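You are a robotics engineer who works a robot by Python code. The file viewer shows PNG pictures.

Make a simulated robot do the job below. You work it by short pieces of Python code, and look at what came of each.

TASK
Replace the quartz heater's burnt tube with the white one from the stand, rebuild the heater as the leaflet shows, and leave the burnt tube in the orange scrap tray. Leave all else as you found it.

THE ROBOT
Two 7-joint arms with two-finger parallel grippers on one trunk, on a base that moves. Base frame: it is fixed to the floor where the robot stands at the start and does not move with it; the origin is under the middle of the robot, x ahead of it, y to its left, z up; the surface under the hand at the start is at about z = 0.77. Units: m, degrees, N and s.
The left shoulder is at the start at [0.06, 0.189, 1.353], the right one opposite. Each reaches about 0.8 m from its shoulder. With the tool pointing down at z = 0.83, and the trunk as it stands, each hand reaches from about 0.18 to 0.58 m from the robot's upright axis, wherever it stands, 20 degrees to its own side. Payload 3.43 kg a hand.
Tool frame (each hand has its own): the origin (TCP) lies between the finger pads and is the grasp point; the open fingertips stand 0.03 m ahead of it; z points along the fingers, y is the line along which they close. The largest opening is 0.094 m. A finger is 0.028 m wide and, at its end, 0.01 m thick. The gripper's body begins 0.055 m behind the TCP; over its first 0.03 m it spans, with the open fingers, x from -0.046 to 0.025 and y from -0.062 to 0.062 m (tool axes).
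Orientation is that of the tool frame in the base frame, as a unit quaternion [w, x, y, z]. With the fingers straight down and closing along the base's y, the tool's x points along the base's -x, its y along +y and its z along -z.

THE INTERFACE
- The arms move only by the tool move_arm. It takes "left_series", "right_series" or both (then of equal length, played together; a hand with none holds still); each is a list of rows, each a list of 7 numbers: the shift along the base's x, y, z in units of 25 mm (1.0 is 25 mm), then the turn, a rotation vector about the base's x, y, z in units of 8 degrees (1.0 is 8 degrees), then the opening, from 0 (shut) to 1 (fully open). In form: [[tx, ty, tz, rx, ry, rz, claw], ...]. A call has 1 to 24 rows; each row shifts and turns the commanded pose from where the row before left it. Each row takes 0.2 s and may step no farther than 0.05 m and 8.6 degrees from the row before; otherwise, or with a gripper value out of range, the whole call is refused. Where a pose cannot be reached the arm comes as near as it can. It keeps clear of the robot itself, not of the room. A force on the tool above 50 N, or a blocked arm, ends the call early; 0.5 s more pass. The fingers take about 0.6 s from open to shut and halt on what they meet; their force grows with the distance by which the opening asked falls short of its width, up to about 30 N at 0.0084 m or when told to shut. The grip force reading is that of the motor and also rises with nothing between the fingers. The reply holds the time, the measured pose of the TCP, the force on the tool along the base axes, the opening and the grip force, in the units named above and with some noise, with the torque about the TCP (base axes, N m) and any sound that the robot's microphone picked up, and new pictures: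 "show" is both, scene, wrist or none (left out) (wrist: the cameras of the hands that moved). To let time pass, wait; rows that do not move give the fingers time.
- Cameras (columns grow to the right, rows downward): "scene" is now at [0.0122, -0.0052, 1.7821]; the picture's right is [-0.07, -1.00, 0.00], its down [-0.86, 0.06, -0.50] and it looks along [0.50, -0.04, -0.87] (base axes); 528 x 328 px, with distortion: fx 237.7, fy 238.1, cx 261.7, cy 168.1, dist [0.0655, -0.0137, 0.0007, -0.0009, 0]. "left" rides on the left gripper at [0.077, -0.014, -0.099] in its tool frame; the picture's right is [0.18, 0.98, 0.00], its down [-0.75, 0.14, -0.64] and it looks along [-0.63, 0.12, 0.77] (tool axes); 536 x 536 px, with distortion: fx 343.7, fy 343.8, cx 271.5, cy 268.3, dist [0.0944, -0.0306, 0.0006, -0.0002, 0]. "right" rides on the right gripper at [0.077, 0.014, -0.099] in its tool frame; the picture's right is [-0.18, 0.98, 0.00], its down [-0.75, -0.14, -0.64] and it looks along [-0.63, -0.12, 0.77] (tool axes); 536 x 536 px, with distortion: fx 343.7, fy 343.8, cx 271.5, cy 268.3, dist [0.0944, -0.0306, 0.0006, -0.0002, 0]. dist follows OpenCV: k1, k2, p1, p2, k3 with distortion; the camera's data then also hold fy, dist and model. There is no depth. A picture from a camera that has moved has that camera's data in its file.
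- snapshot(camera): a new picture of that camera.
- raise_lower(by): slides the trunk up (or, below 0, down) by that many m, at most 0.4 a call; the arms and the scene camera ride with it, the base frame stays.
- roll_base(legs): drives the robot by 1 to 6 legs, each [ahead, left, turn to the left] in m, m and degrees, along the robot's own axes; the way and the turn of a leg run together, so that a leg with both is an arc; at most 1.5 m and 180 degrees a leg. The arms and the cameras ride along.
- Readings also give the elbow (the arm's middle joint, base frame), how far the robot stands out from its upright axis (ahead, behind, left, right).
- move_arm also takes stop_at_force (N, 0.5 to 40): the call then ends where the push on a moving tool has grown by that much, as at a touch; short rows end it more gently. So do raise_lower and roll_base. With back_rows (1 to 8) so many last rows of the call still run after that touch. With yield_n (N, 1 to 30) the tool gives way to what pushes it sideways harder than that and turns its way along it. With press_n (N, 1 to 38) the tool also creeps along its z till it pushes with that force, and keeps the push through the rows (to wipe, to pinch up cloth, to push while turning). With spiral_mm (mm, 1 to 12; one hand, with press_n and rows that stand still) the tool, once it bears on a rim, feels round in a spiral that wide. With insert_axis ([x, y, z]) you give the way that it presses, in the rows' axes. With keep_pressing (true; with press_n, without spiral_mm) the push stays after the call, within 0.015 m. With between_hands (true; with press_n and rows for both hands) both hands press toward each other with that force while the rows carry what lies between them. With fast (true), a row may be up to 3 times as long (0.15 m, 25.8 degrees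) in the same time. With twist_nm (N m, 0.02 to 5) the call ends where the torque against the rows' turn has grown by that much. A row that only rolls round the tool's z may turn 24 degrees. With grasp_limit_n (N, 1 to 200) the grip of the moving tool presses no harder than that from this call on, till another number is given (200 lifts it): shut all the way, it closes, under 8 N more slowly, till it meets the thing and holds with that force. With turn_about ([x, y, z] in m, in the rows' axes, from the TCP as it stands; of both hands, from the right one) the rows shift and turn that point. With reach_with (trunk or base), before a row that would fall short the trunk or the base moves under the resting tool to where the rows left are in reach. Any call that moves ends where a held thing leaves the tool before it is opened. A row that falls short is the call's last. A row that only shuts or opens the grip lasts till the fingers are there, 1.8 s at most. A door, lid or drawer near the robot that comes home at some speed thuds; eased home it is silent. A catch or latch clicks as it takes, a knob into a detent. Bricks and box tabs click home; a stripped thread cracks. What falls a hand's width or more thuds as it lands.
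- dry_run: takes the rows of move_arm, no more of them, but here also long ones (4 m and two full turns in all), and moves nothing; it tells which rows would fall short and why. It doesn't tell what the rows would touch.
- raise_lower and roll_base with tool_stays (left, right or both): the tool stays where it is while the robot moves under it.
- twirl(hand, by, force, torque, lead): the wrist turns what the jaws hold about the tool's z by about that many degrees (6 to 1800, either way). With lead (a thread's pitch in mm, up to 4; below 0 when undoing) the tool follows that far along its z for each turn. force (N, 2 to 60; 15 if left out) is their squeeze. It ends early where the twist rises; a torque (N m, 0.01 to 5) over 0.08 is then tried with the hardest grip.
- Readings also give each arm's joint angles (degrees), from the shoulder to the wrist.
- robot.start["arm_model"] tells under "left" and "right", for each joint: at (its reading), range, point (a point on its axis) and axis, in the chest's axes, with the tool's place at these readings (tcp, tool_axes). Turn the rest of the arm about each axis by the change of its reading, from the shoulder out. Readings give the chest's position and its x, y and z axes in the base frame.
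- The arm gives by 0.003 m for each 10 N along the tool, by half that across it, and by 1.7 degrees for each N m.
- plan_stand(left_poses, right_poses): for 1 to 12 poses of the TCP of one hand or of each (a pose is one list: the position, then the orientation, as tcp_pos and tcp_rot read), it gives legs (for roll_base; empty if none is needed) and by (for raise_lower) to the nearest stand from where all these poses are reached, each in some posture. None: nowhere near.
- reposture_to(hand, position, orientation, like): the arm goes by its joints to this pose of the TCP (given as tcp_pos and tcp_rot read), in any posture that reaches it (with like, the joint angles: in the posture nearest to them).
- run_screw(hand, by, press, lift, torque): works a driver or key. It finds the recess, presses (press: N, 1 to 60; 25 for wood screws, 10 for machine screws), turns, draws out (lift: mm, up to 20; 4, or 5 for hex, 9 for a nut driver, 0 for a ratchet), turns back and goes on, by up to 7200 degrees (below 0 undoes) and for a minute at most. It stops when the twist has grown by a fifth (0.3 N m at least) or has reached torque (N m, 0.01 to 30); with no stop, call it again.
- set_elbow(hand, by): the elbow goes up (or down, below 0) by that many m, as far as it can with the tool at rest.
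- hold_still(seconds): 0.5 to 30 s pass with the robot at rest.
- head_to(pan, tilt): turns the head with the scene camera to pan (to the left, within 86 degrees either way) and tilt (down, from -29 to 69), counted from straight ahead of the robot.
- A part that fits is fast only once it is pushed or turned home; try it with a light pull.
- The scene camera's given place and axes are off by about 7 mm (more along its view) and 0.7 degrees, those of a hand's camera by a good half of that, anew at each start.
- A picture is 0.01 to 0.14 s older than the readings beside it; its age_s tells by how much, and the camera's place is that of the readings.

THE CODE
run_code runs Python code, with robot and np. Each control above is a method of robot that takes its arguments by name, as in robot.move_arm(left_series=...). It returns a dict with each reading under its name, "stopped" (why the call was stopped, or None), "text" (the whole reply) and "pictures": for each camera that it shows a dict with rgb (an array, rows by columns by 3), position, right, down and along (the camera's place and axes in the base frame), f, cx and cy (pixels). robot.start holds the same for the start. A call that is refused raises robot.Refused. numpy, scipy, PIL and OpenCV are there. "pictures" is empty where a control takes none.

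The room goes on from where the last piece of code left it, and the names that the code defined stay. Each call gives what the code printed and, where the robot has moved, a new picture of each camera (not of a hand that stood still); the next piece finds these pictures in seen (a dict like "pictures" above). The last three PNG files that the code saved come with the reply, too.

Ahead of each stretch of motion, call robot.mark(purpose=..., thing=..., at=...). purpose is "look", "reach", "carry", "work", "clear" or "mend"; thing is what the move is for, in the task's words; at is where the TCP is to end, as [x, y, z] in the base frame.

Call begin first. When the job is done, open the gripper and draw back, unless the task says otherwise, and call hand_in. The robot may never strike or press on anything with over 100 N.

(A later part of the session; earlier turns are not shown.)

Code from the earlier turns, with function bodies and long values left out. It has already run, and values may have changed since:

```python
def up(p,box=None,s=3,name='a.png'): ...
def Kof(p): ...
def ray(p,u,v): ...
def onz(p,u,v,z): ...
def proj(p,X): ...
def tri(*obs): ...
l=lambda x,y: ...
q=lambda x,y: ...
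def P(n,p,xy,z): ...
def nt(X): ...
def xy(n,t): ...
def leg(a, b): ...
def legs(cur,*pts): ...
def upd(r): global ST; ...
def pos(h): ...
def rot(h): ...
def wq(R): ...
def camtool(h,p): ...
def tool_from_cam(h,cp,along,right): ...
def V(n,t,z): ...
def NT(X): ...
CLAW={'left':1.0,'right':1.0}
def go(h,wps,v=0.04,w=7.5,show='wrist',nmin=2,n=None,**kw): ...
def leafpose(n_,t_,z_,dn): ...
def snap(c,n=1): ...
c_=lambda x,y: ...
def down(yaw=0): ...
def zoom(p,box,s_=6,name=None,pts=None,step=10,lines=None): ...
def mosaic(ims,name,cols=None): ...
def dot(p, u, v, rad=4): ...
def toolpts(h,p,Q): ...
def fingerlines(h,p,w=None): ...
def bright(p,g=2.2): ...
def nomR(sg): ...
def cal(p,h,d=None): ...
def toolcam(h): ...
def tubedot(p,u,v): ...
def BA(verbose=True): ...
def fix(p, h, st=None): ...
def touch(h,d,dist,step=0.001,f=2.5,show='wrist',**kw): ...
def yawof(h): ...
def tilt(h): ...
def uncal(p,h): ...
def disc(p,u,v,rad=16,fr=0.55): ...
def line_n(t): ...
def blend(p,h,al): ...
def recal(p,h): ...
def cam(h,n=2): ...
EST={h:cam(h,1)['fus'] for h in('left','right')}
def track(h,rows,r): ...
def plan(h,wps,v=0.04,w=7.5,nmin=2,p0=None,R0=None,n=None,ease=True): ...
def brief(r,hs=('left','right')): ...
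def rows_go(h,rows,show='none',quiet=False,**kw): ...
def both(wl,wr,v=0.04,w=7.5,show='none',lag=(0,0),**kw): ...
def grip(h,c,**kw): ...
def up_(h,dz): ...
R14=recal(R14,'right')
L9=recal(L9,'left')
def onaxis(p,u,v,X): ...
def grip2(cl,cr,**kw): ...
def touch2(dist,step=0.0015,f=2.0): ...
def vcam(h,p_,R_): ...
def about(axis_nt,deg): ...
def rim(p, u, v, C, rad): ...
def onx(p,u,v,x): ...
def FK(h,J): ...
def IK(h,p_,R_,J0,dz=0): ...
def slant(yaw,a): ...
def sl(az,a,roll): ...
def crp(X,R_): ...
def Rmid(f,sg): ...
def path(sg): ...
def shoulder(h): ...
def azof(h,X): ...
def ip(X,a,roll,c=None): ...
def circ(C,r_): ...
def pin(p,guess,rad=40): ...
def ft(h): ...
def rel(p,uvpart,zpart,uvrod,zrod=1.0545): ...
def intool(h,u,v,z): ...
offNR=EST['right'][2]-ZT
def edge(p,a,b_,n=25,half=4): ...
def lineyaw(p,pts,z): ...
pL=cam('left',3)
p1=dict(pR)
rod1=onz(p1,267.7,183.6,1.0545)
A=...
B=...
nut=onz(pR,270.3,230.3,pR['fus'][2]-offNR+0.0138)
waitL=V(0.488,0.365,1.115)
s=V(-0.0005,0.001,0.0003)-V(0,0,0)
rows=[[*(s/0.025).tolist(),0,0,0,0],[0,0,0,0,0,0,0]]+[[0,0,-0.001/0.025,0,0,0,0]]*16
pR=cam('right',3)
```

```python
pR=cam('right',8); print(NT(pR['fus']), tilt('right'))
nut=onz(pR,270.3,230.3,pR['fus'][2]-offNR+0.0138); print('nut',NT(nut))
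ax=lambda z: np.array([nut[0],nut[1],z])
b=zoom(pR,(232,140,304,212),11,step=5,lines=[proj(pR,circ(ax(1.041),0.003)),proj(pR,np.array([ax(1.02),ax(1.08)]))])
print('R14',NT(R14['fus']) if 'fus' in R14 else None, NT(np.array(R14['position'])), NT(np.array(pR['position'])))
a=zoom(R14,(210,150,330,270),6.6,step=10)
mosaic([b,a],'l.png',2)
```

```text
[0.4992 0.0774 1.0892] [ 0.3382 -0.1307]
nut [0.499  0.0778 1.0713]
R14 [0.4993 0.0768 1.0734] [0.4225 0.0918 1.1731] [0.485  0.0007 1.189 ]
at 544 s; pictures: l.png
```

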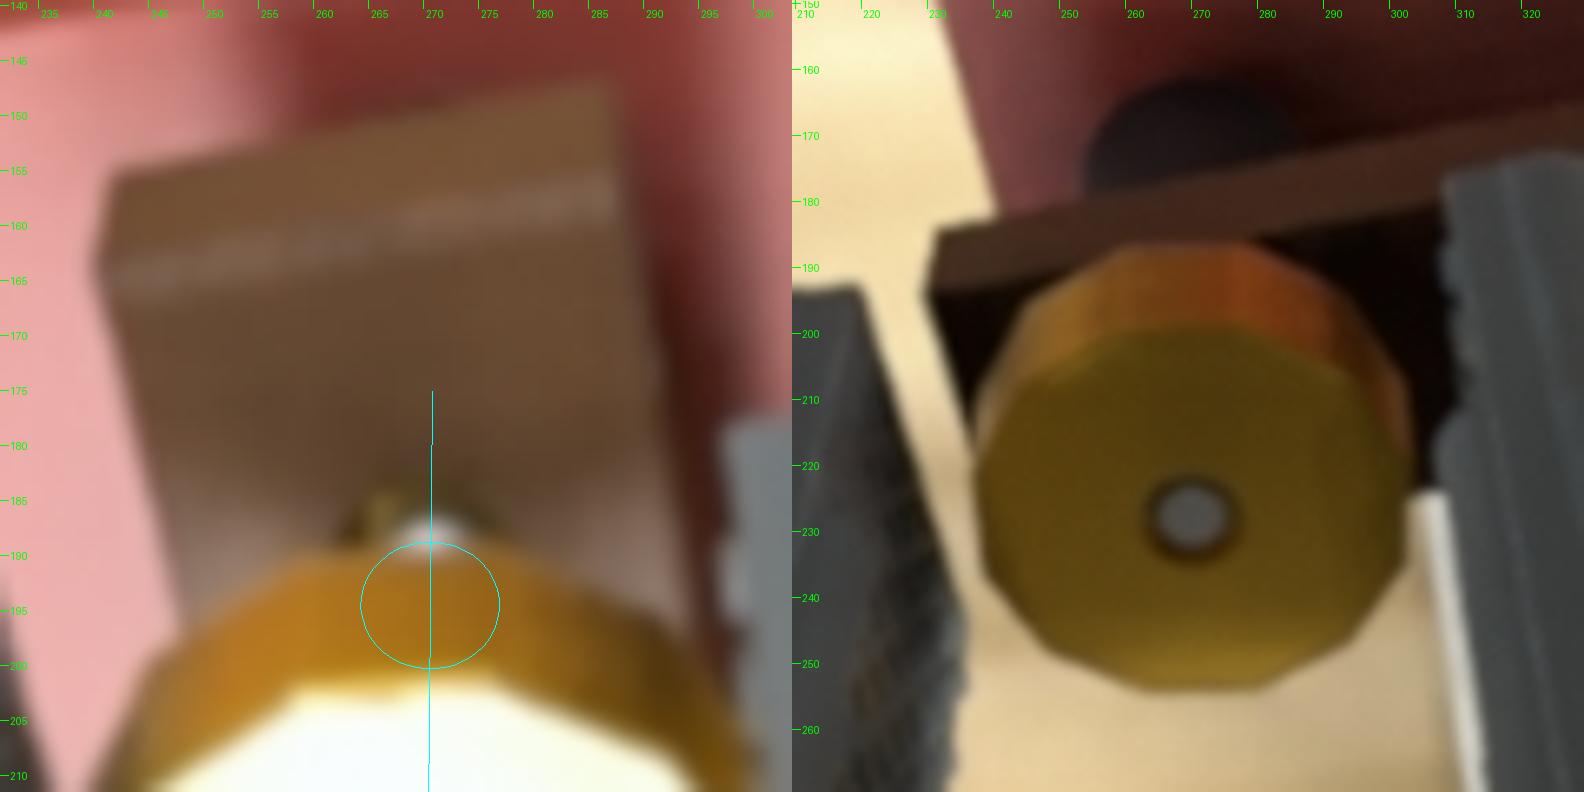

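```python
EST['right']=pR['fus']
s=V(0,-0.0013,0.0002)-V(0,0,0)
r=rows_go('right',[[*(s/0.025).tolist(),0,0,0,0],[0,0,0,0,0,0,0],[0,0,0,0,0,0,0]])
pR=cam('right',6); print(NT(pR['fus']), tilt('right'))
nut=onz(pR,270.3,230.3,pR['fus'][2]-offNR+0.0138); print('nut',NT(nut))
b=zoom(pR,(232,140,304,212),11,'l.png',step=5,lines=[proj(pR,circ(ax(1.041),0.003)),proj(pR,np.array([ax(1.02),ax(1.08)]))])
```

```text
right est [0.4988 0.0758 1.0891] read [0.4973 0.0751 1.0886] yaw 90.77 tilt [ 0.34 -0.13] F [0.13, -0.26, -0.5] T [-0.01, 0.03, 0.0] w 0.0264 g 17.9
 * stops so far : 2
[0.4984 0.0755 1.0888] [ 0.3382 -0.1307]
nut [0.4983 0.0758 1.0709]
at 545 s; pictures: scene, l.png
```

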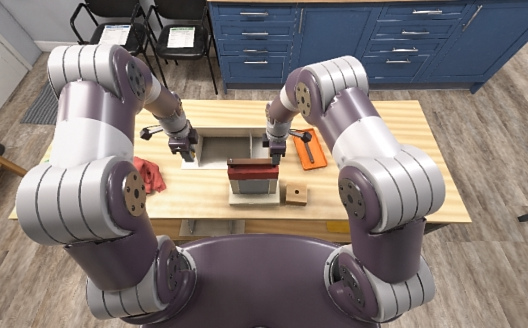

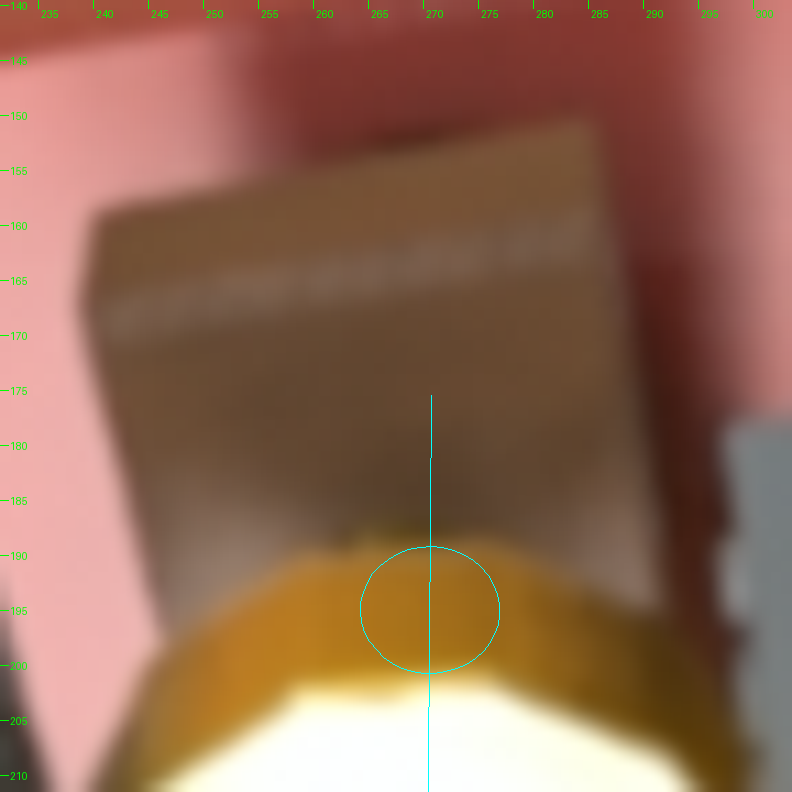

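```python
robot.mark(purpose='work',thing='right brass thumb nut',at=V(0.4989,0.0763,1.077).tolist())
r=upd(robot.move_arm(right_series=[[0,0,0,0,0,0,0]]*3,press_n=7,spiral_mm=2,show='none'))
print(r['text'])
pR=cam('right',4); print(NT(np.array(r['right_tcp_pos'])),NT(pR['fus']), tilt('right'))
zoom(pR,(210,150,330,290),7,'r.png',step=10)
```

```text
clock: 559.1
left_tcp_pos: [0.5466, 0.2723, 1.1169]
left_tcp_rot: [0.002, 0.762, 0.648, 0.001]
left_ft_force: [-0.1, 0.5, -0.8]
left_mean force: [-0.04, 0.04, -0.41]
left_wrist_torque: [0.01, 0.03, 0.0]
left_gripper_width: 0.0263
left_grasp_force: 18.1
left_joint angles: [7.0, 24.1, 42.4, 82.3, 0.1, 30.8, -96.1]
left_elbow: [0.3727, 0.2821, 1.5377]
right_tcp_pos: [0.5042, -0.0131, 1.076]
right_tcp_rot: [0.005, -0.625, 0.78, -0.006]
right_ft_force: [2.3, -2.2, -0.8]
right_mean force: [-1.54, -0.64, 5.82]
right_wrist_torque: [-0.04, -0.05, 0.0]
right_gripper_width: 0.0266
right_grasp_force: 17.1
right_joint angles: [-19.0, 35.9, 37.9, 76.3, -0.6, 29.1, -68.0]
right_elbow: [0.3352, -0.0385, 1.499]
right joints allow a turn about the tool's z of: [240.0, -100.0]
the right tool went since the first touch: [-0.0002, 0.0002, -0.0023]
trunk travel left (down, up): [-0.932, 0.058]
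robot x, y, heading: [0.0572, 0.1199, -10.3]
stands out: [0.512, 0.242, 0.341, 0.272]
chest position: [0.0603, 0.1192, 1.3594]
chest axes: [[0.9845, -0.1756, -0.0025], [0.1756, 0.9845, -0.0004], [0.0026, -0.0001, 1.0]]
head pan, tilt: [0.0, 60.1]
stops so far: 2
stopped in row 3 (right hand): it sank and bears again, or is held from two sides; the commanded pose is now the measured one
[0.4987 0.0755 1.076 ] [0.4986 0.0757 1.0761] [ 0.8952 -0.0217]
at 559 s; pictures: scene, right, r.png
```

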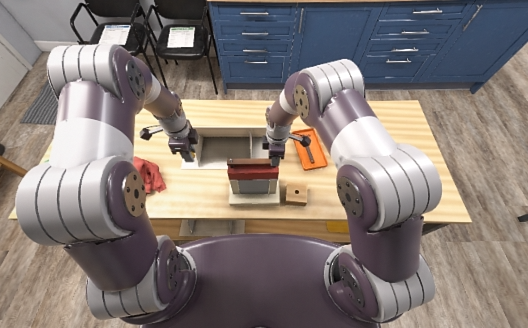

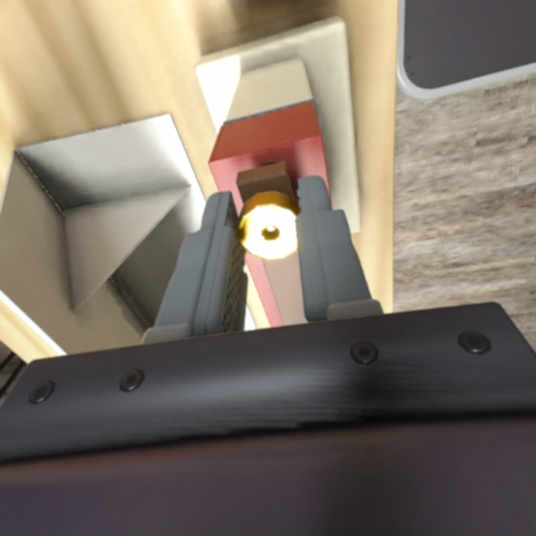

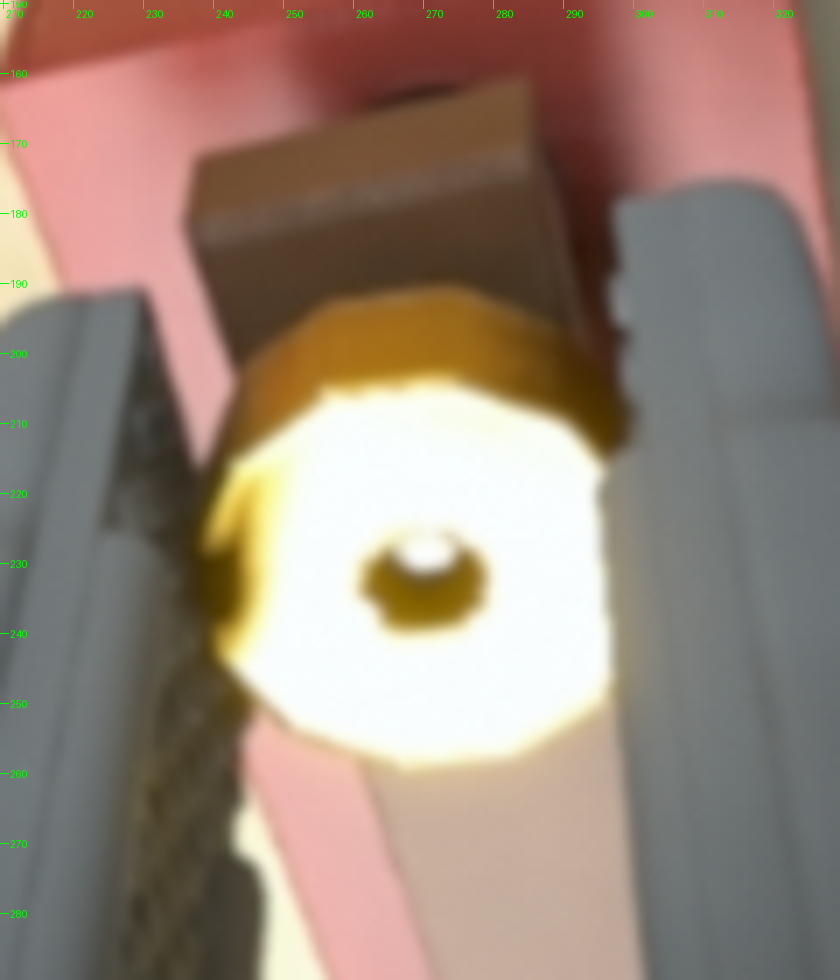

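```python
EST['right']=pR['fus']; S_before=snap('scene',4)
robot.mark(purpose='work',thing='right brass thumb nut',at=V(0.4987,0.076,1.072).tolist())
r=upd(robot.twirl(hand='right',by=1800,force=15,lead=1.0,torque=0.25))
print(r['text'])
pR=cam('right',4); print(NT(np.array(r['right_tcp_pos'])),NT(pR['fus']), tilt('right'))
zoom(pR,(210,150,330,290),7,'r.png',step=10)
```

```text
clock: 625.7
left_tcp_pos: [0.5466, 0.2725, 1.1168]
left_tcp_rot: [0.003, 0.762, 0.648, 0.002]
left_ft_force: [-0.6, 0.0, -1.2]
left_mean force: [-0.14, 0.14, -0.64]
left_wrist_torque: [0.02, 0.01, 0.01]
left_gripper_width: 0.0263
left_grasp_force: 17.7
left_joint angles: [7.0, 24.3, 42.4, 82.2, 0.0, 30.8, -96.1]
left_elbow: [0.3727, 0.2821, 1.5377]
right_tcp_pos: [0.5046, -0.0112, 1.0741]
right_tcp_rot: [0.004, 0.949, 0.316, 0.005]
right_ft_force: [1.0, -0.4, -0.1]
right_mean force: [-0.29, -0.03, -0.01]
right_wrist_torque: [0.0, -0.02, -0.02]
right_gripper_width: 0.0417
right_grasp_force: 0.0
right_joint angles: [-19.2, 38.4, 34.2, 78.4, -0.9, 28.3, 153.1]
right_elbow: [0.3401, -0.0373, 1.5036]
trunk travel left (down, up): [-0.932, 0.058]
robot x, y, heading: [0.0572, 0.1199, -10.3]
stands out: [0.552, 0.242, 0.342, 0.271]
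chest position: [0.0599, 0.1196, 1.3596]
chest axes: [[0.9844, -0.1757, -0.0021], [0.1757, 0.9844, -0.0006], [0.0022, 0.0002, 1.0]]
head pan, tilt: [0.0, 60.1]
stops so far: 2
fingers rolled: 1300.0
strokes: 8
[0.4987 0.0775 1.0741] [0.4994 0.0778 1.0739] [ 0.7221 -0.1292]
at 626 s; pictures: scene, right, r.png
```

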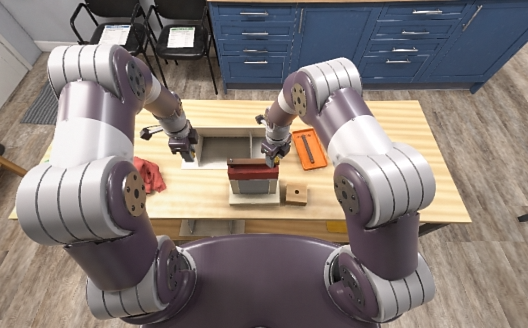

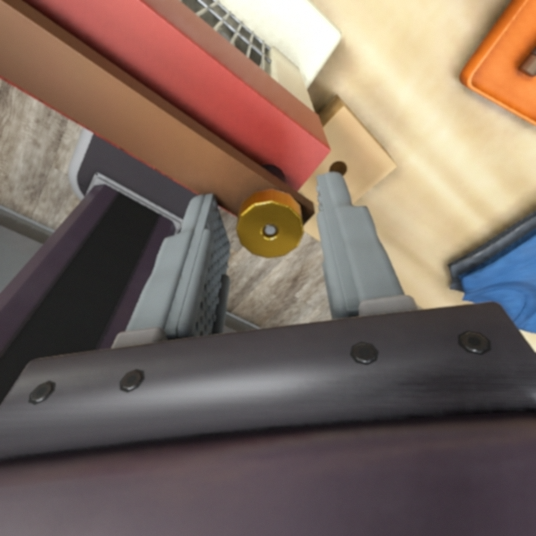

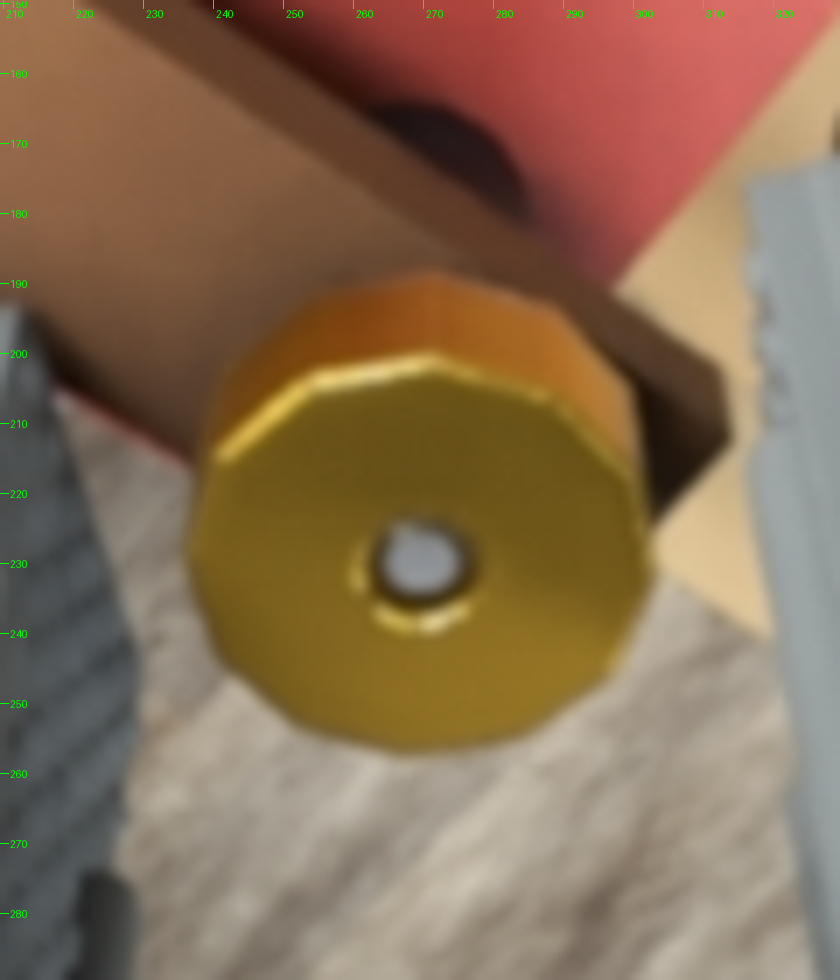

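```python
r=upd(robot.twirl(hand='right',by=900,force=15,lead=1.0,torque=0.25))
print(r['text'])
pR=cam('right',4); print(NT(np.array(r['right_tcp_pos'])),NT(pR['fus']), tilt('right'))
zoom(pR,(210,150,330,290),7,'r.png',step=10)
```

```text
clock: 658.3
left_tcp_pos: [0.5465, 0.2725, 1.1168]
left_tcp_rot: [0.003, 0.762, 0.648, 0.002]
left_ft_force: [0.0, 0.8, -0.5]
left_mean force: [-0.03, -0.03, -0.33]
left_wrist_torque: [-0.03, 0.0, 0.02]
left_gripper_width: 0.0263
left_grasp_force: 17.8
left_joint angles: [7.0, 24.3, 42.4, 82.2, 0.0, 30.8, -96.1]
left_elbow: [0.3727, 0.2821, 1.5377]
right_tcp_pos: [0.5045, -0.0126, 1.0748]
right_tcp_rot: [0.004, -0.073, 0.997, -0.002]
right_ft_force: [0.9, -0.4, 0.3]
right_mean force: [-0.07, 0.34, -0.2]
right_wrist_torque: [-0.02, -0.01, -0.03]
right_gripper_width: 0.0412
right_grasp_force: 0.1
right_joint angles: [-19.2, 38.6, 33.6, 78.8, -0.9, 28.5, 1.4]
right_elbow: [0.3392, -0.0373, 1.499]
trunk travel left (down, up): [-0.932, 0.058]
robot x, y, heading: [0.0572, 0.1199, -10.3]
stands out: [0.513, 0.242, 0.341, 0.271]
chest position: [0.0598, 0.1196, 1.3596]
chest axes: [[0.9844, -0.1757, -0.0021], [0.1757, 0.9844, -0.0006], [0.0021, 0.0002, 1.0]]
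head pan, tilt: [0.0, 60.1]
stops so far: 2
fingers rolled: 183.0
strokes: 4
stopped: the twist at the wrist rose to the torque asked for
[0.4989 0.0761 1.0748] [0.499  0.0763 1.0749] [ 0.5009 -0.109 ]
at 658 s; pictures: scene, right, r.png
```

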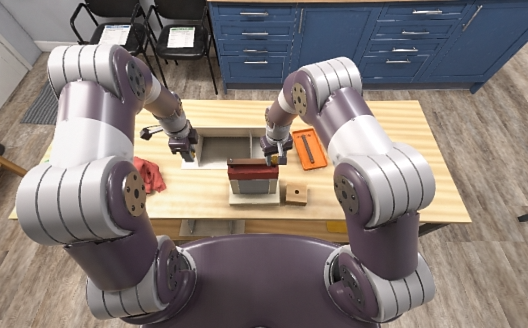

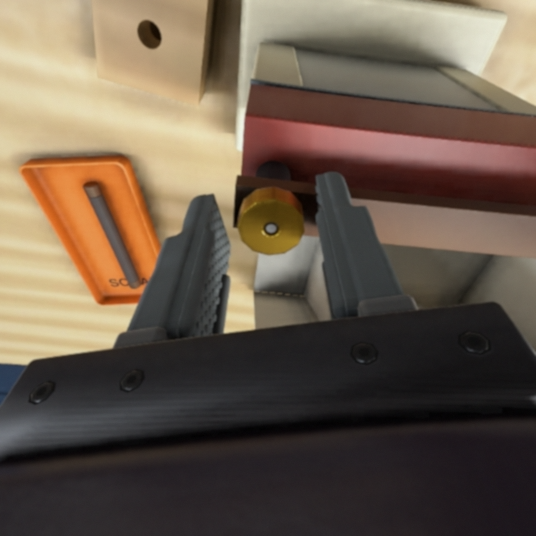

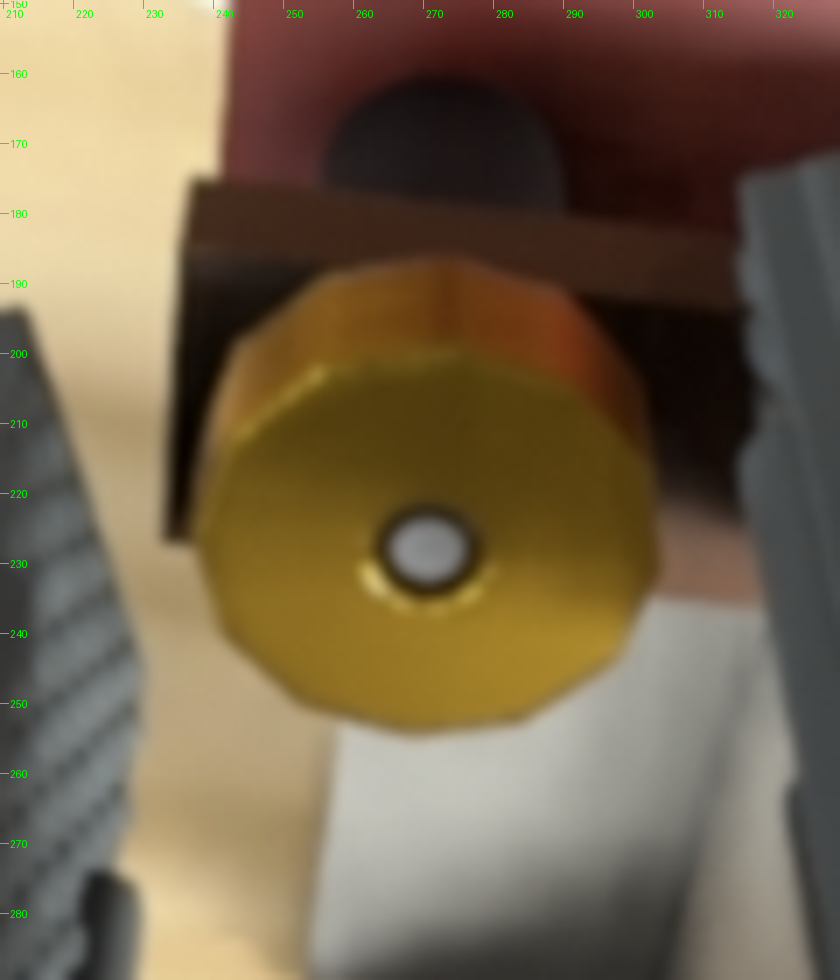

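```python
EST['right']=pR['fus'];CLAW['right']=0.44
EST['left']=cam('left',3)['fus']
restR=V(0.44,-0.14,1.14)
robot.mark(purpose='clear',thing='right brass thumb nut',at=restR.tolist())
go('right',[(up_('right',0.048),None,0.55)],v=0.024)
hovL=V(0.4970,0.2328,1.115)
robot.mark(purpose='carry',thing='left brass thumb nut',at=hovL.tolist())
r=both([(hovL,down(-89.3),0.0)],[(restR,down(5),1.0)],v=0.03,lag=(2,0))
pL=cam('left',6); print(NT(pL['fus']),tilt('left'))
zoom(pL,(225,150,325,275),8,'l.png',step=10,pts=[proj(pL,V(0.4966,0.2326,1.0545))[0]])
pLh=pL
```

```text
right est [0.4986 0.0769 1.1231] read [0.4977 0.0766 1.1237] yaw 18.48 tilt [ 0.45 -0.36] F [-0.3, 0.4, -0.2] T [0.0, 0.03, 0.01] w 0.0541 g 0.1
 * stops so far : 2
left est [0.4963 0.2325 1.1147] read [0.495  0.232  1.1146] yaw -89.07 tilt [-0.27  0.22] F [-0.1, 0.5, 0.1] T [-0.03, 0.03, 0.0] w 0.0263 g 16.9
right est [ 0.44   -0.1391  1.1389] read [ 0.4399 -0.1381  1.1385] yaw 5.40 tilt [0.34 0.05] F [0.4, 1.2, -0.5] T [0.01, 0.03, 0.01] w 0.0941 g 0.0
 * stops so far : 2
[0.4955 0.2323 1.1144] [-0.2655  0.2187]
at 663 s; pictures: scene, right, left, l.png
```

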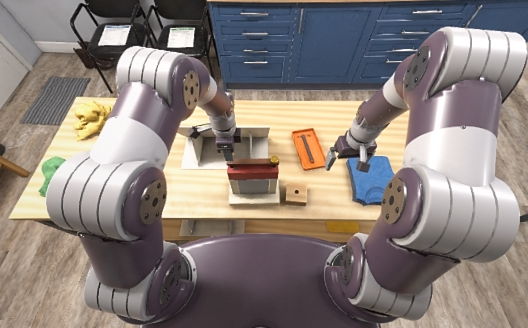

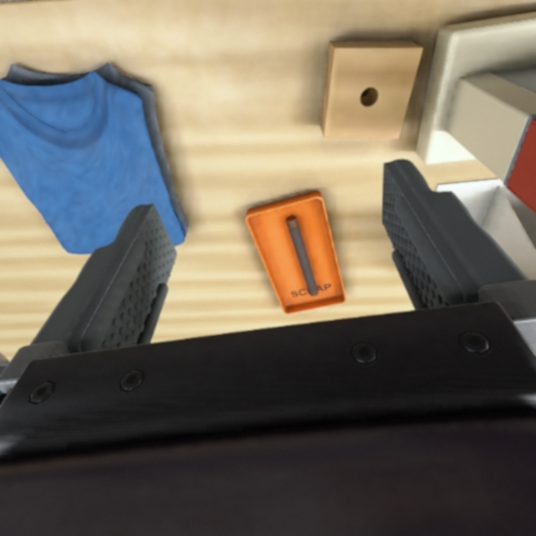

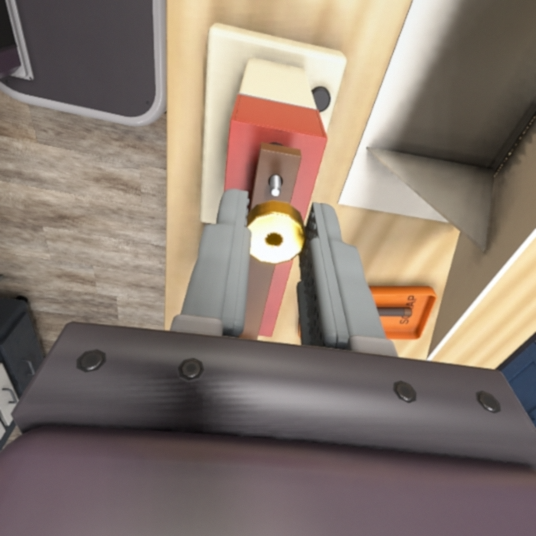

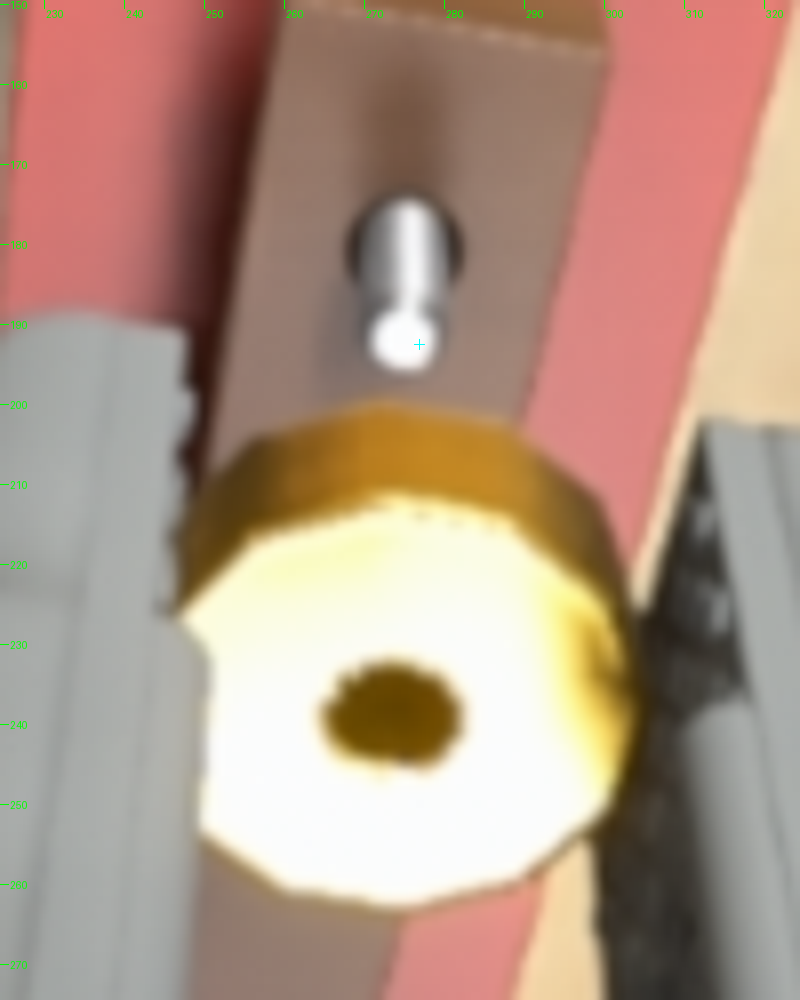

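```python
EST['left']=pL['fus']
dL=rel(pL,(273.5,238.8),EST['left'][2]-0.033+0.0138,(274.9,191.8))
hl=EST['left']+dL; hl[2]=1.0935
go('left',[(hl,down(-89.3),0.0)],v=0.007)
pL=cam('left',6); print(NT(pL['fus']),tilt('left'))
nut=onz(pL,273.5,238.8,pL['fus'][2]-0.033+0.0138); print('nut',NT(nut))
b=zoom(pL,(240,150,312,222),11,'l.png',step=5,lines=[proj(pL,circ(ax(1.041),0.003)),proj(pL,np.array([ax(1.02),ax(1.08)]))])
```

```text
part [0.4949 0.2319 1.0952] rod [0.4955 0.2328 1.0545] d [ 0.0006  0.0009 -0.    ]
left est [0.4967 0.233  1.0937] read [0.498  0.2325 1.0939] yaw -89.56 tilt [ 0.1  -0.23] F [0.2, -0.2, -0.1] T [0.01, -0.02, -0.01] w 0.0263 g 17.2
 * stops so far : 2
[0.4973 0.2328 1.0939] [ 0.103  -0.2347]
nut [0.4969 0.2324 1.0747]
at 664 s; pictures: scene, left, l.png
```

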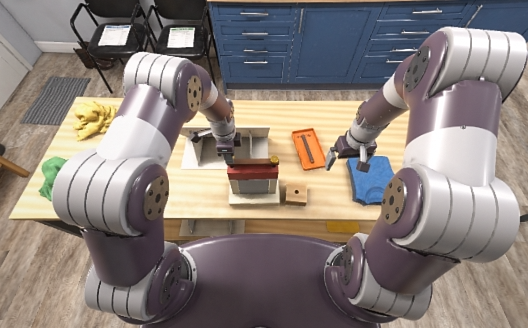

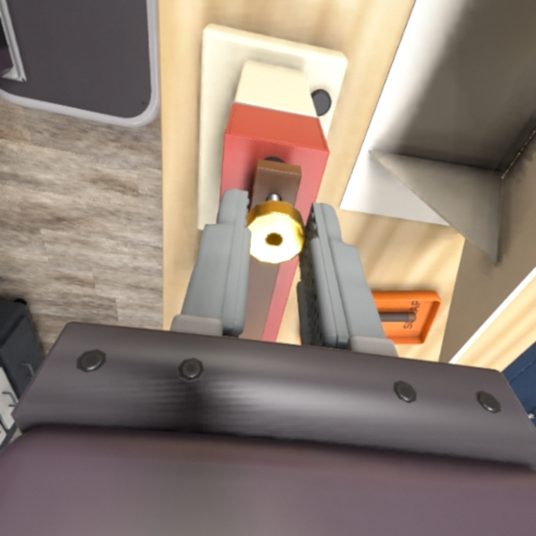

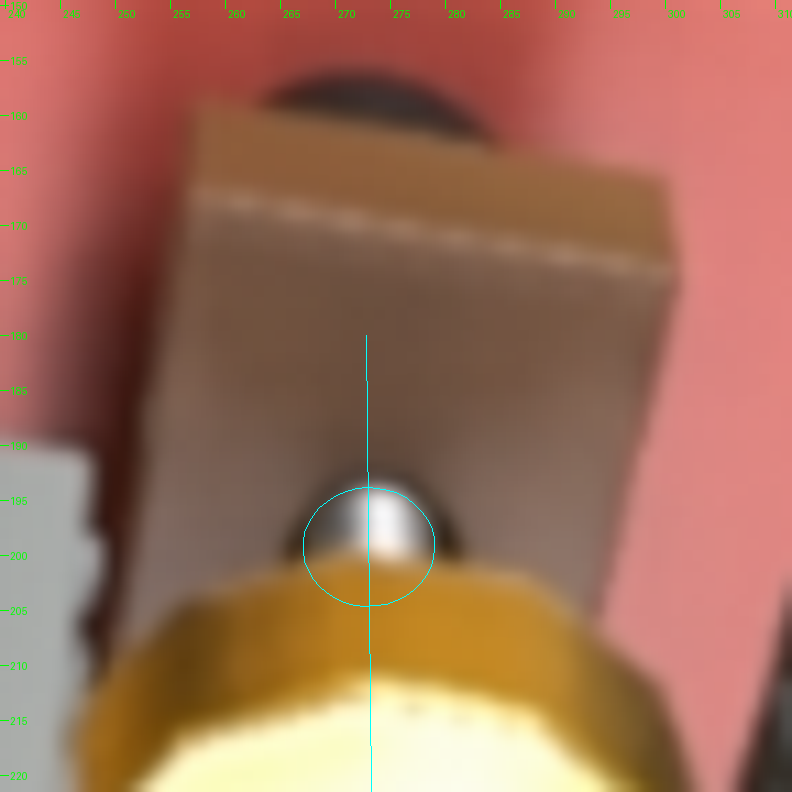

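```python
EST['left']=pL['fus']
r=touch('left',[0,0,-1],0.018,step=0.0015,f=7)
pL=cam('left',4); print(NT(pL['fus']),tilt('left'))
zoom(pL,(215,160,335,300),7,'l.png',step=10)
```

```text
STOPPED stopped in row 6 (left hand): the force on the tool changed by as much as was asked; the commanded pose now lies on the row's line, as far along as the tool got
left est [0.497  0.2337 1.089 ] read [0.4974 0.2353 1.0881] yaw -89.56 tilt [ 0.1  -0.23] F [0.0, 0.7, -0.7] T [0.03, 0.01, -0.02] w 0.0263 g 18.2
 * stops so far : 2
[0.4968 0.2347 1.089 ] [ 0.103  -0.2347]
at 666 s; pictures: scene, left, l.png
```

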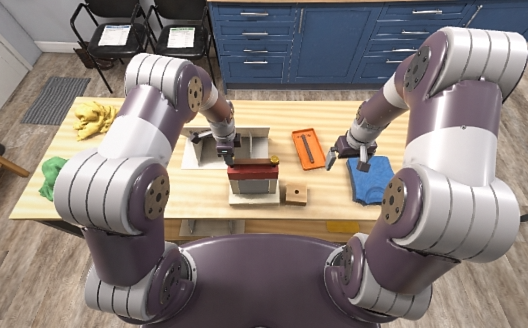

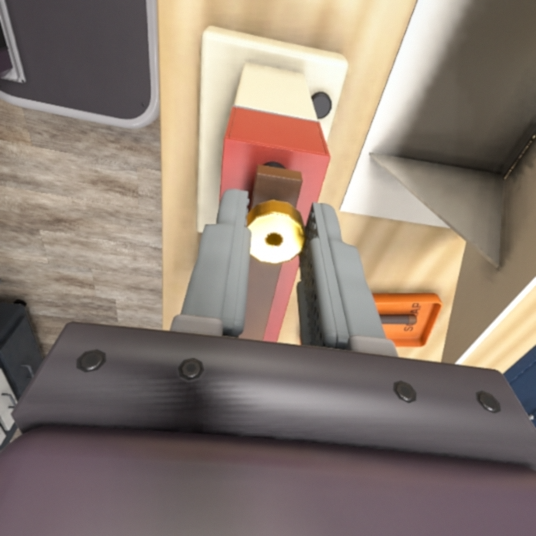

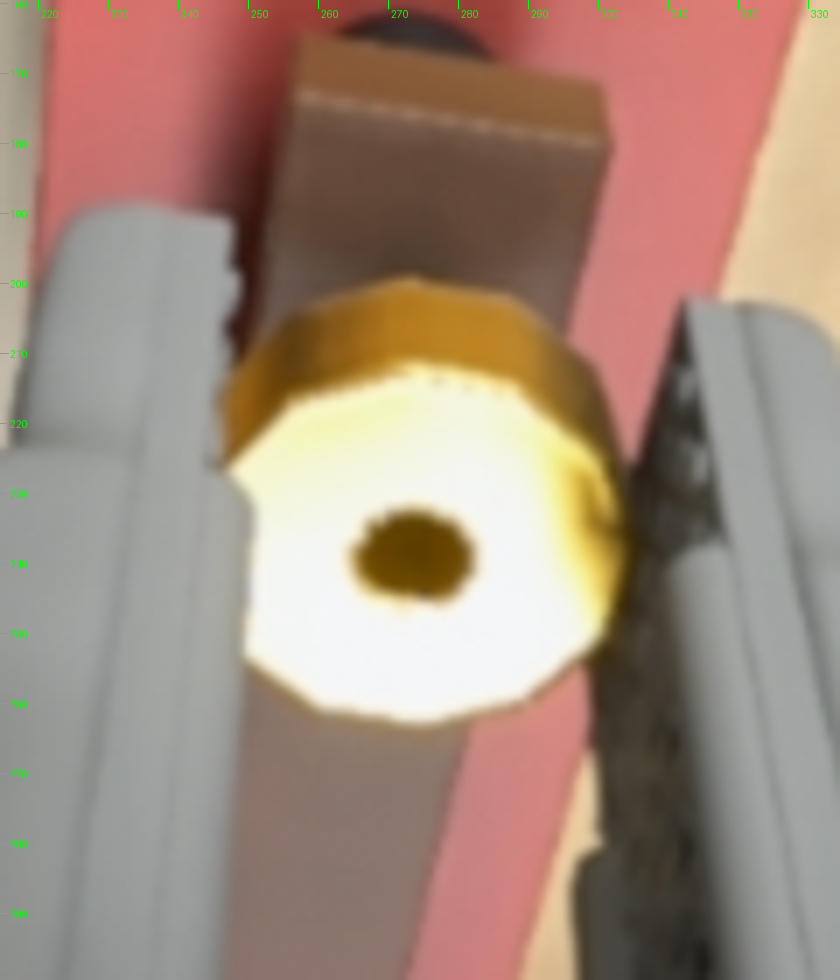

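```python
EST['left']=pL['fus']
robot.mark(purpose='work',thing='left brass thumb nut',at=V(0.4969,0.2332,1.078).tolist())
s=V(0.0001,-0.0009,0.0)-V(0,0,0)
r=rows_go('left',[[*(s/0.025).tolist(),0,0,0,0]])
r=upd(robot.move_arm(left_series=[[0,0,0,0,0,0,0]]*3,press_n=7,spiral_mm=2,show='none'))
print(r['text'])
pL=cam('left',4); print(NT(np.array(r['left_tcp_pos'])),NT(pL['fus']), tilt('left'))
zoom(pL,(215,160,335,300),7,'l.png',step=10)
```

```text
left est [0.4966 0.2344 1.0886] read [0.4975 0.2352 1.0881] yaw -89.72 tilt [0.07 0.09] F [0.5, 4.1, 0.1] T [0.17, -0.01, -0.01] w 0.0263 g 17.5
 * stops so far : 2
clock: 671.6
left_tcp_pos: [0.531, 0.1432, 1.0792]
left_tcp_rot: [0.003, 0.765, 0.644, -0.007]
left_ft_force: [0.2, 4.1, 0.6]
left_mean force: [-0.65, 3.21, 4.92]
left_wrist_torque: [0.03, -0.05, 0.0]
left_gripper_width: 0.0263
left_grasp_force: 17.9
left_joint angles: [-11.0, 32.1, 41.7, 77.0, 1.7, 29.3, -80.1]
left_elbow: [0.3794, 0.2047, 1.507]
right_tcp_pos: [0.4088, -0.2134, 1.1403]
right_tcp_rot: [0.003, 0.041, 0.999, 0.0]
right_ft_force: [0.4, 0.2, 0.3]
right_mean force: [0.01, 0.11, 0.03]
right_wrist_torque: [-0.02, 0.03, 0.02]
right_gripper_width: 0.0941
right_grasp_force: 0.0
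right_joint angles: [12.8, 17.9, 37.7, 98.4, 0.5, 25.6, -18.6]
right_elbow: [0.2664, -0.1558, 1.5731]
left joints allow a turn about the tool's z of: [90.0, -250.0]
the left tool went since the first touch: [0.0003, 0.0009, -0.0048]
trunk travel left (down, up): [-0.932, 0.058]
robot x, y, heading: [0.0573, 0.1199, -10.3]
stands out: [0.511, 0.242, 0.266, 0.329]
chest position: [0.0586, 0.1188, 1.3598]
chest axes: [[0.9844, -0.1758, -0.0017], [0.1758, 0.9844, -0.0003], [0.0018, 0.0, 1.0]]
head pan, tilt: [0.0, 60.1]
stops so far: 2
stopped in row 3 (left hand): it sank and bears again, or is held from two sides; the commanded pose is now the measured one
[0.4977 0.2341 1.0792] [0.4973 0.2344 1.0794] [-0.2495 -0.8363]
at 672 s; pictures: scene, left, l.png
```

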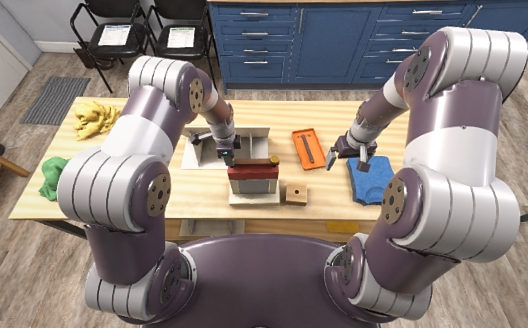

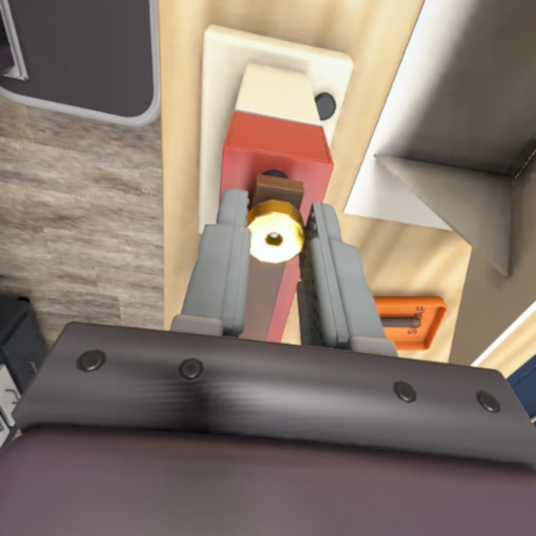

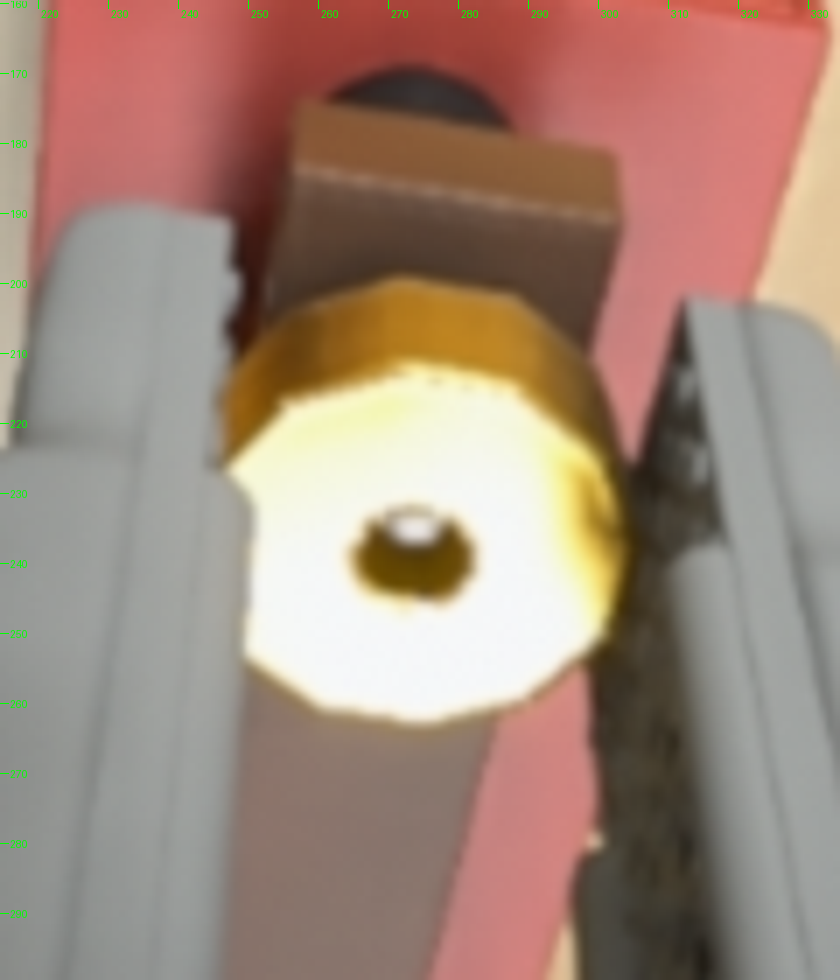

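```python
robot.mark(purpose='work',thing='left brass thumb nut',at=V(0.4972,0.234,1.075).tolist())
r=upd(robot.twirl(hand='left',by=1800,force=15,lead=1.0,torque=0.25))
print(r['text'])
pL=cam('left',4); print(NT(np.array(r['left_tcp_pos'])),NT(pL['fus']), tilt('left'))
zoom(pL,(215,160,335,300),7,'l.png',step=10)
```

```text
clock: 736.1
left_tcp_pos: [0.5314, 0.1422, 1.0763]
left_tcp_rot: [0.001, 0.996, 0.086, -0.008]
left_ft_force: [-0.5, -0.4, -0.1]
left_mean force: [-0.46, -0.38, -0.03]
left_wrist_torque: [0.02, 0.03, 0.03]
left_gripper_width: 0.0418
left_grasp_force: 0.0
left_joint angles: [-11.3, 35.4, 36.5, 80.2, 0.9, 28.6, -149.3]
left_elbow: [0.3845, 0.1994, 1.5062]
right_tcp_pos: [0.4094, -0.2146, 1.1391]
right_tcp_rot: [0.003, 0.041, 0.999, 0.0]
right_ft_force: [-0.2, -0.5, -0.8]
right_mean force: [-0.09, 0.13, 0.02]
right_wrist_torque: [-0.02, 0.02, 0.01]
right_gripper_width: 0.0941
right_grasp_force: 0.0
right_joint angles: [12.8, 17.9, 37.7, 98.4, 0.5, 25.6, -18.6]
right_elbow: [0.2664, -0.1558, 1.5731]
trunk travel left (down, up): [-0.932, 0.058]
robot x, y, heading: [0.0572, 0.1199, -10.3]
stands out: [0.559, 0.242, 0.265, 0.329]
chest position: [0.0598, 0.1176, 1.3602]
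chest axes: [[0.9844, -0.1757, -0.0019], [0.1757, 0.9845, 0.0005], [0.0018, -0.0008, 1.0]]
head pan, tilt: [0.0, 60.1]
stops so far: 2
fingers rolled: 1150.0
strokes: 7
[0.4982 0.2332 1.0763] [0.4979 0.2336 1.0767] [-0.8559 -0.3486]
at 736 s; pictures: scene, left, l.png
```

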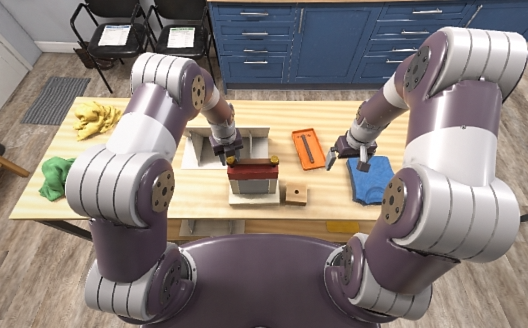

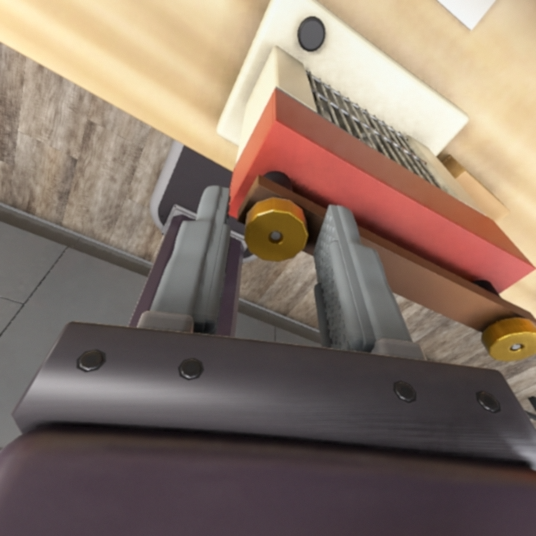

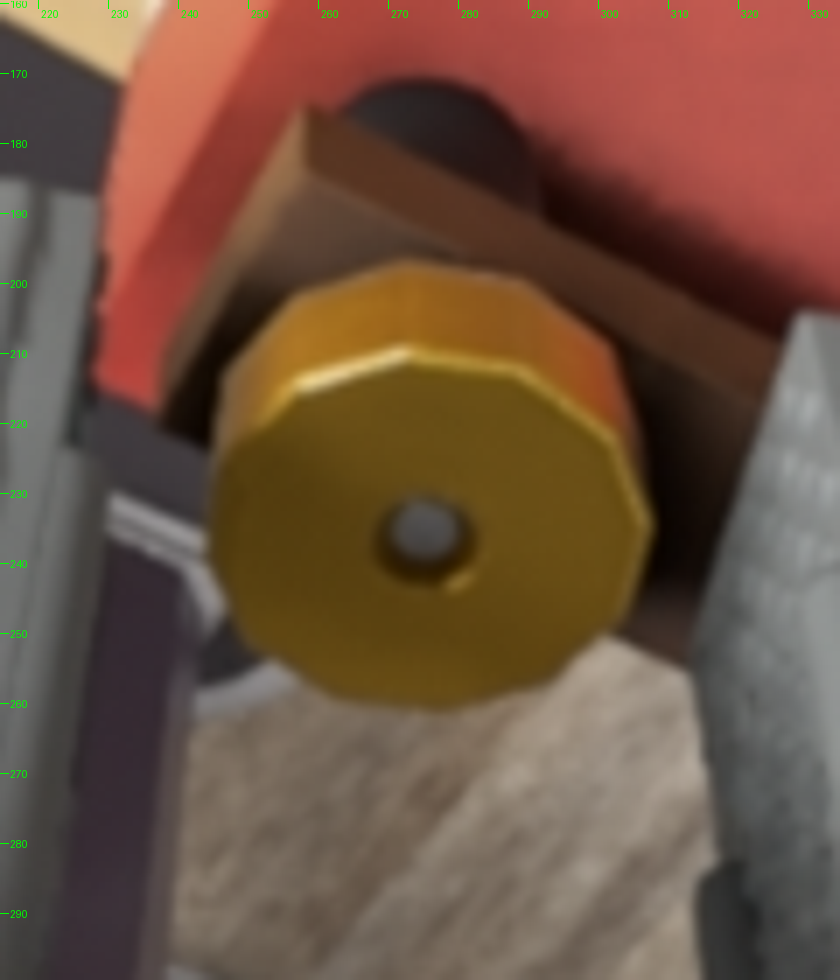

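```python
r=upd(robot.twirl(hand='left',by=900,force=15,lead=1.0,torque=0.25))
print(r['text'])
pL=cam('left',4); print(NT(np.array(r['left_tcp_pos'])),NT(pL['fus']), tilt('left'))
mosaic([zoom(pL,(215,160,335,300),6,step=10),zoom(L9,(215,160,335,300),6,step=10)],'l.png',2)
```

```text
clock: 784.0
left_tcp_pos: [0.5318, 0.1406, 1.0783]
left_tcp_rot: [-0.006, 0.17, 0.985, 0.004]
left_ft_force: [-0.2, 0.8, 0.8]
left_mean force: [0.12, 0.08, 0.14]
left_wrist_torque: [-0.03, 0.0, 0.01]
left_gripper_width: 0.0414
left_grasp_force: 0.1
left_joint angles: [-11.8, 36.4, 34.5, 81.6, -0.5, 28.2, 2.8]
left_elbow: [0.3841, 0.2023, 1.5062]
right_tcp_pos: [0.4094, -0.2147, 1.1391]
right_tcp_rot: [0.003, 0.041, 0.999, 0.0]
right_ft_force: [-0.1, 0.1, 0.1]
right_mean force: [0.09, -0.19, 0.12]
right_wrist_torque: [-0.01, -0.01, 0.0]
right_gripper_width: 0.0941
right_grasp_force: 0.2
right_joint angles: [12.8, 17.9, 37.7, 98.4, 0.5, 25.6, -18.6]
right_elbow: [0.2664, -0.1558, 1.5731]
trunk travel left (down, up): [-0.932, 0.058]
robot x, y, heading: [0.0572, 0.1199, -10.3]
stands out: [0.514, 0.242, 0.266, 0.329]
chest position: [0.0598, 0.1175, 1.3602]
chest axes: [[0.9844, -0.1757, -0.0019], [0.1757, 0.9844, 0.0005], [0.0017, -0.0008, 1.0]]
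head pan, tilt: [0.0, 60.1]
stops so far: 2
fingers rolled: 364.0
strokes: 6
stopped: the twist at the wrist rose to the torque asked for
[0.4989 0.2317 1.0783] [0.4981 0.2323 1.078 ] [-0.6903  0.4549]
at 784 s; pictures: scene, left, l.png
```

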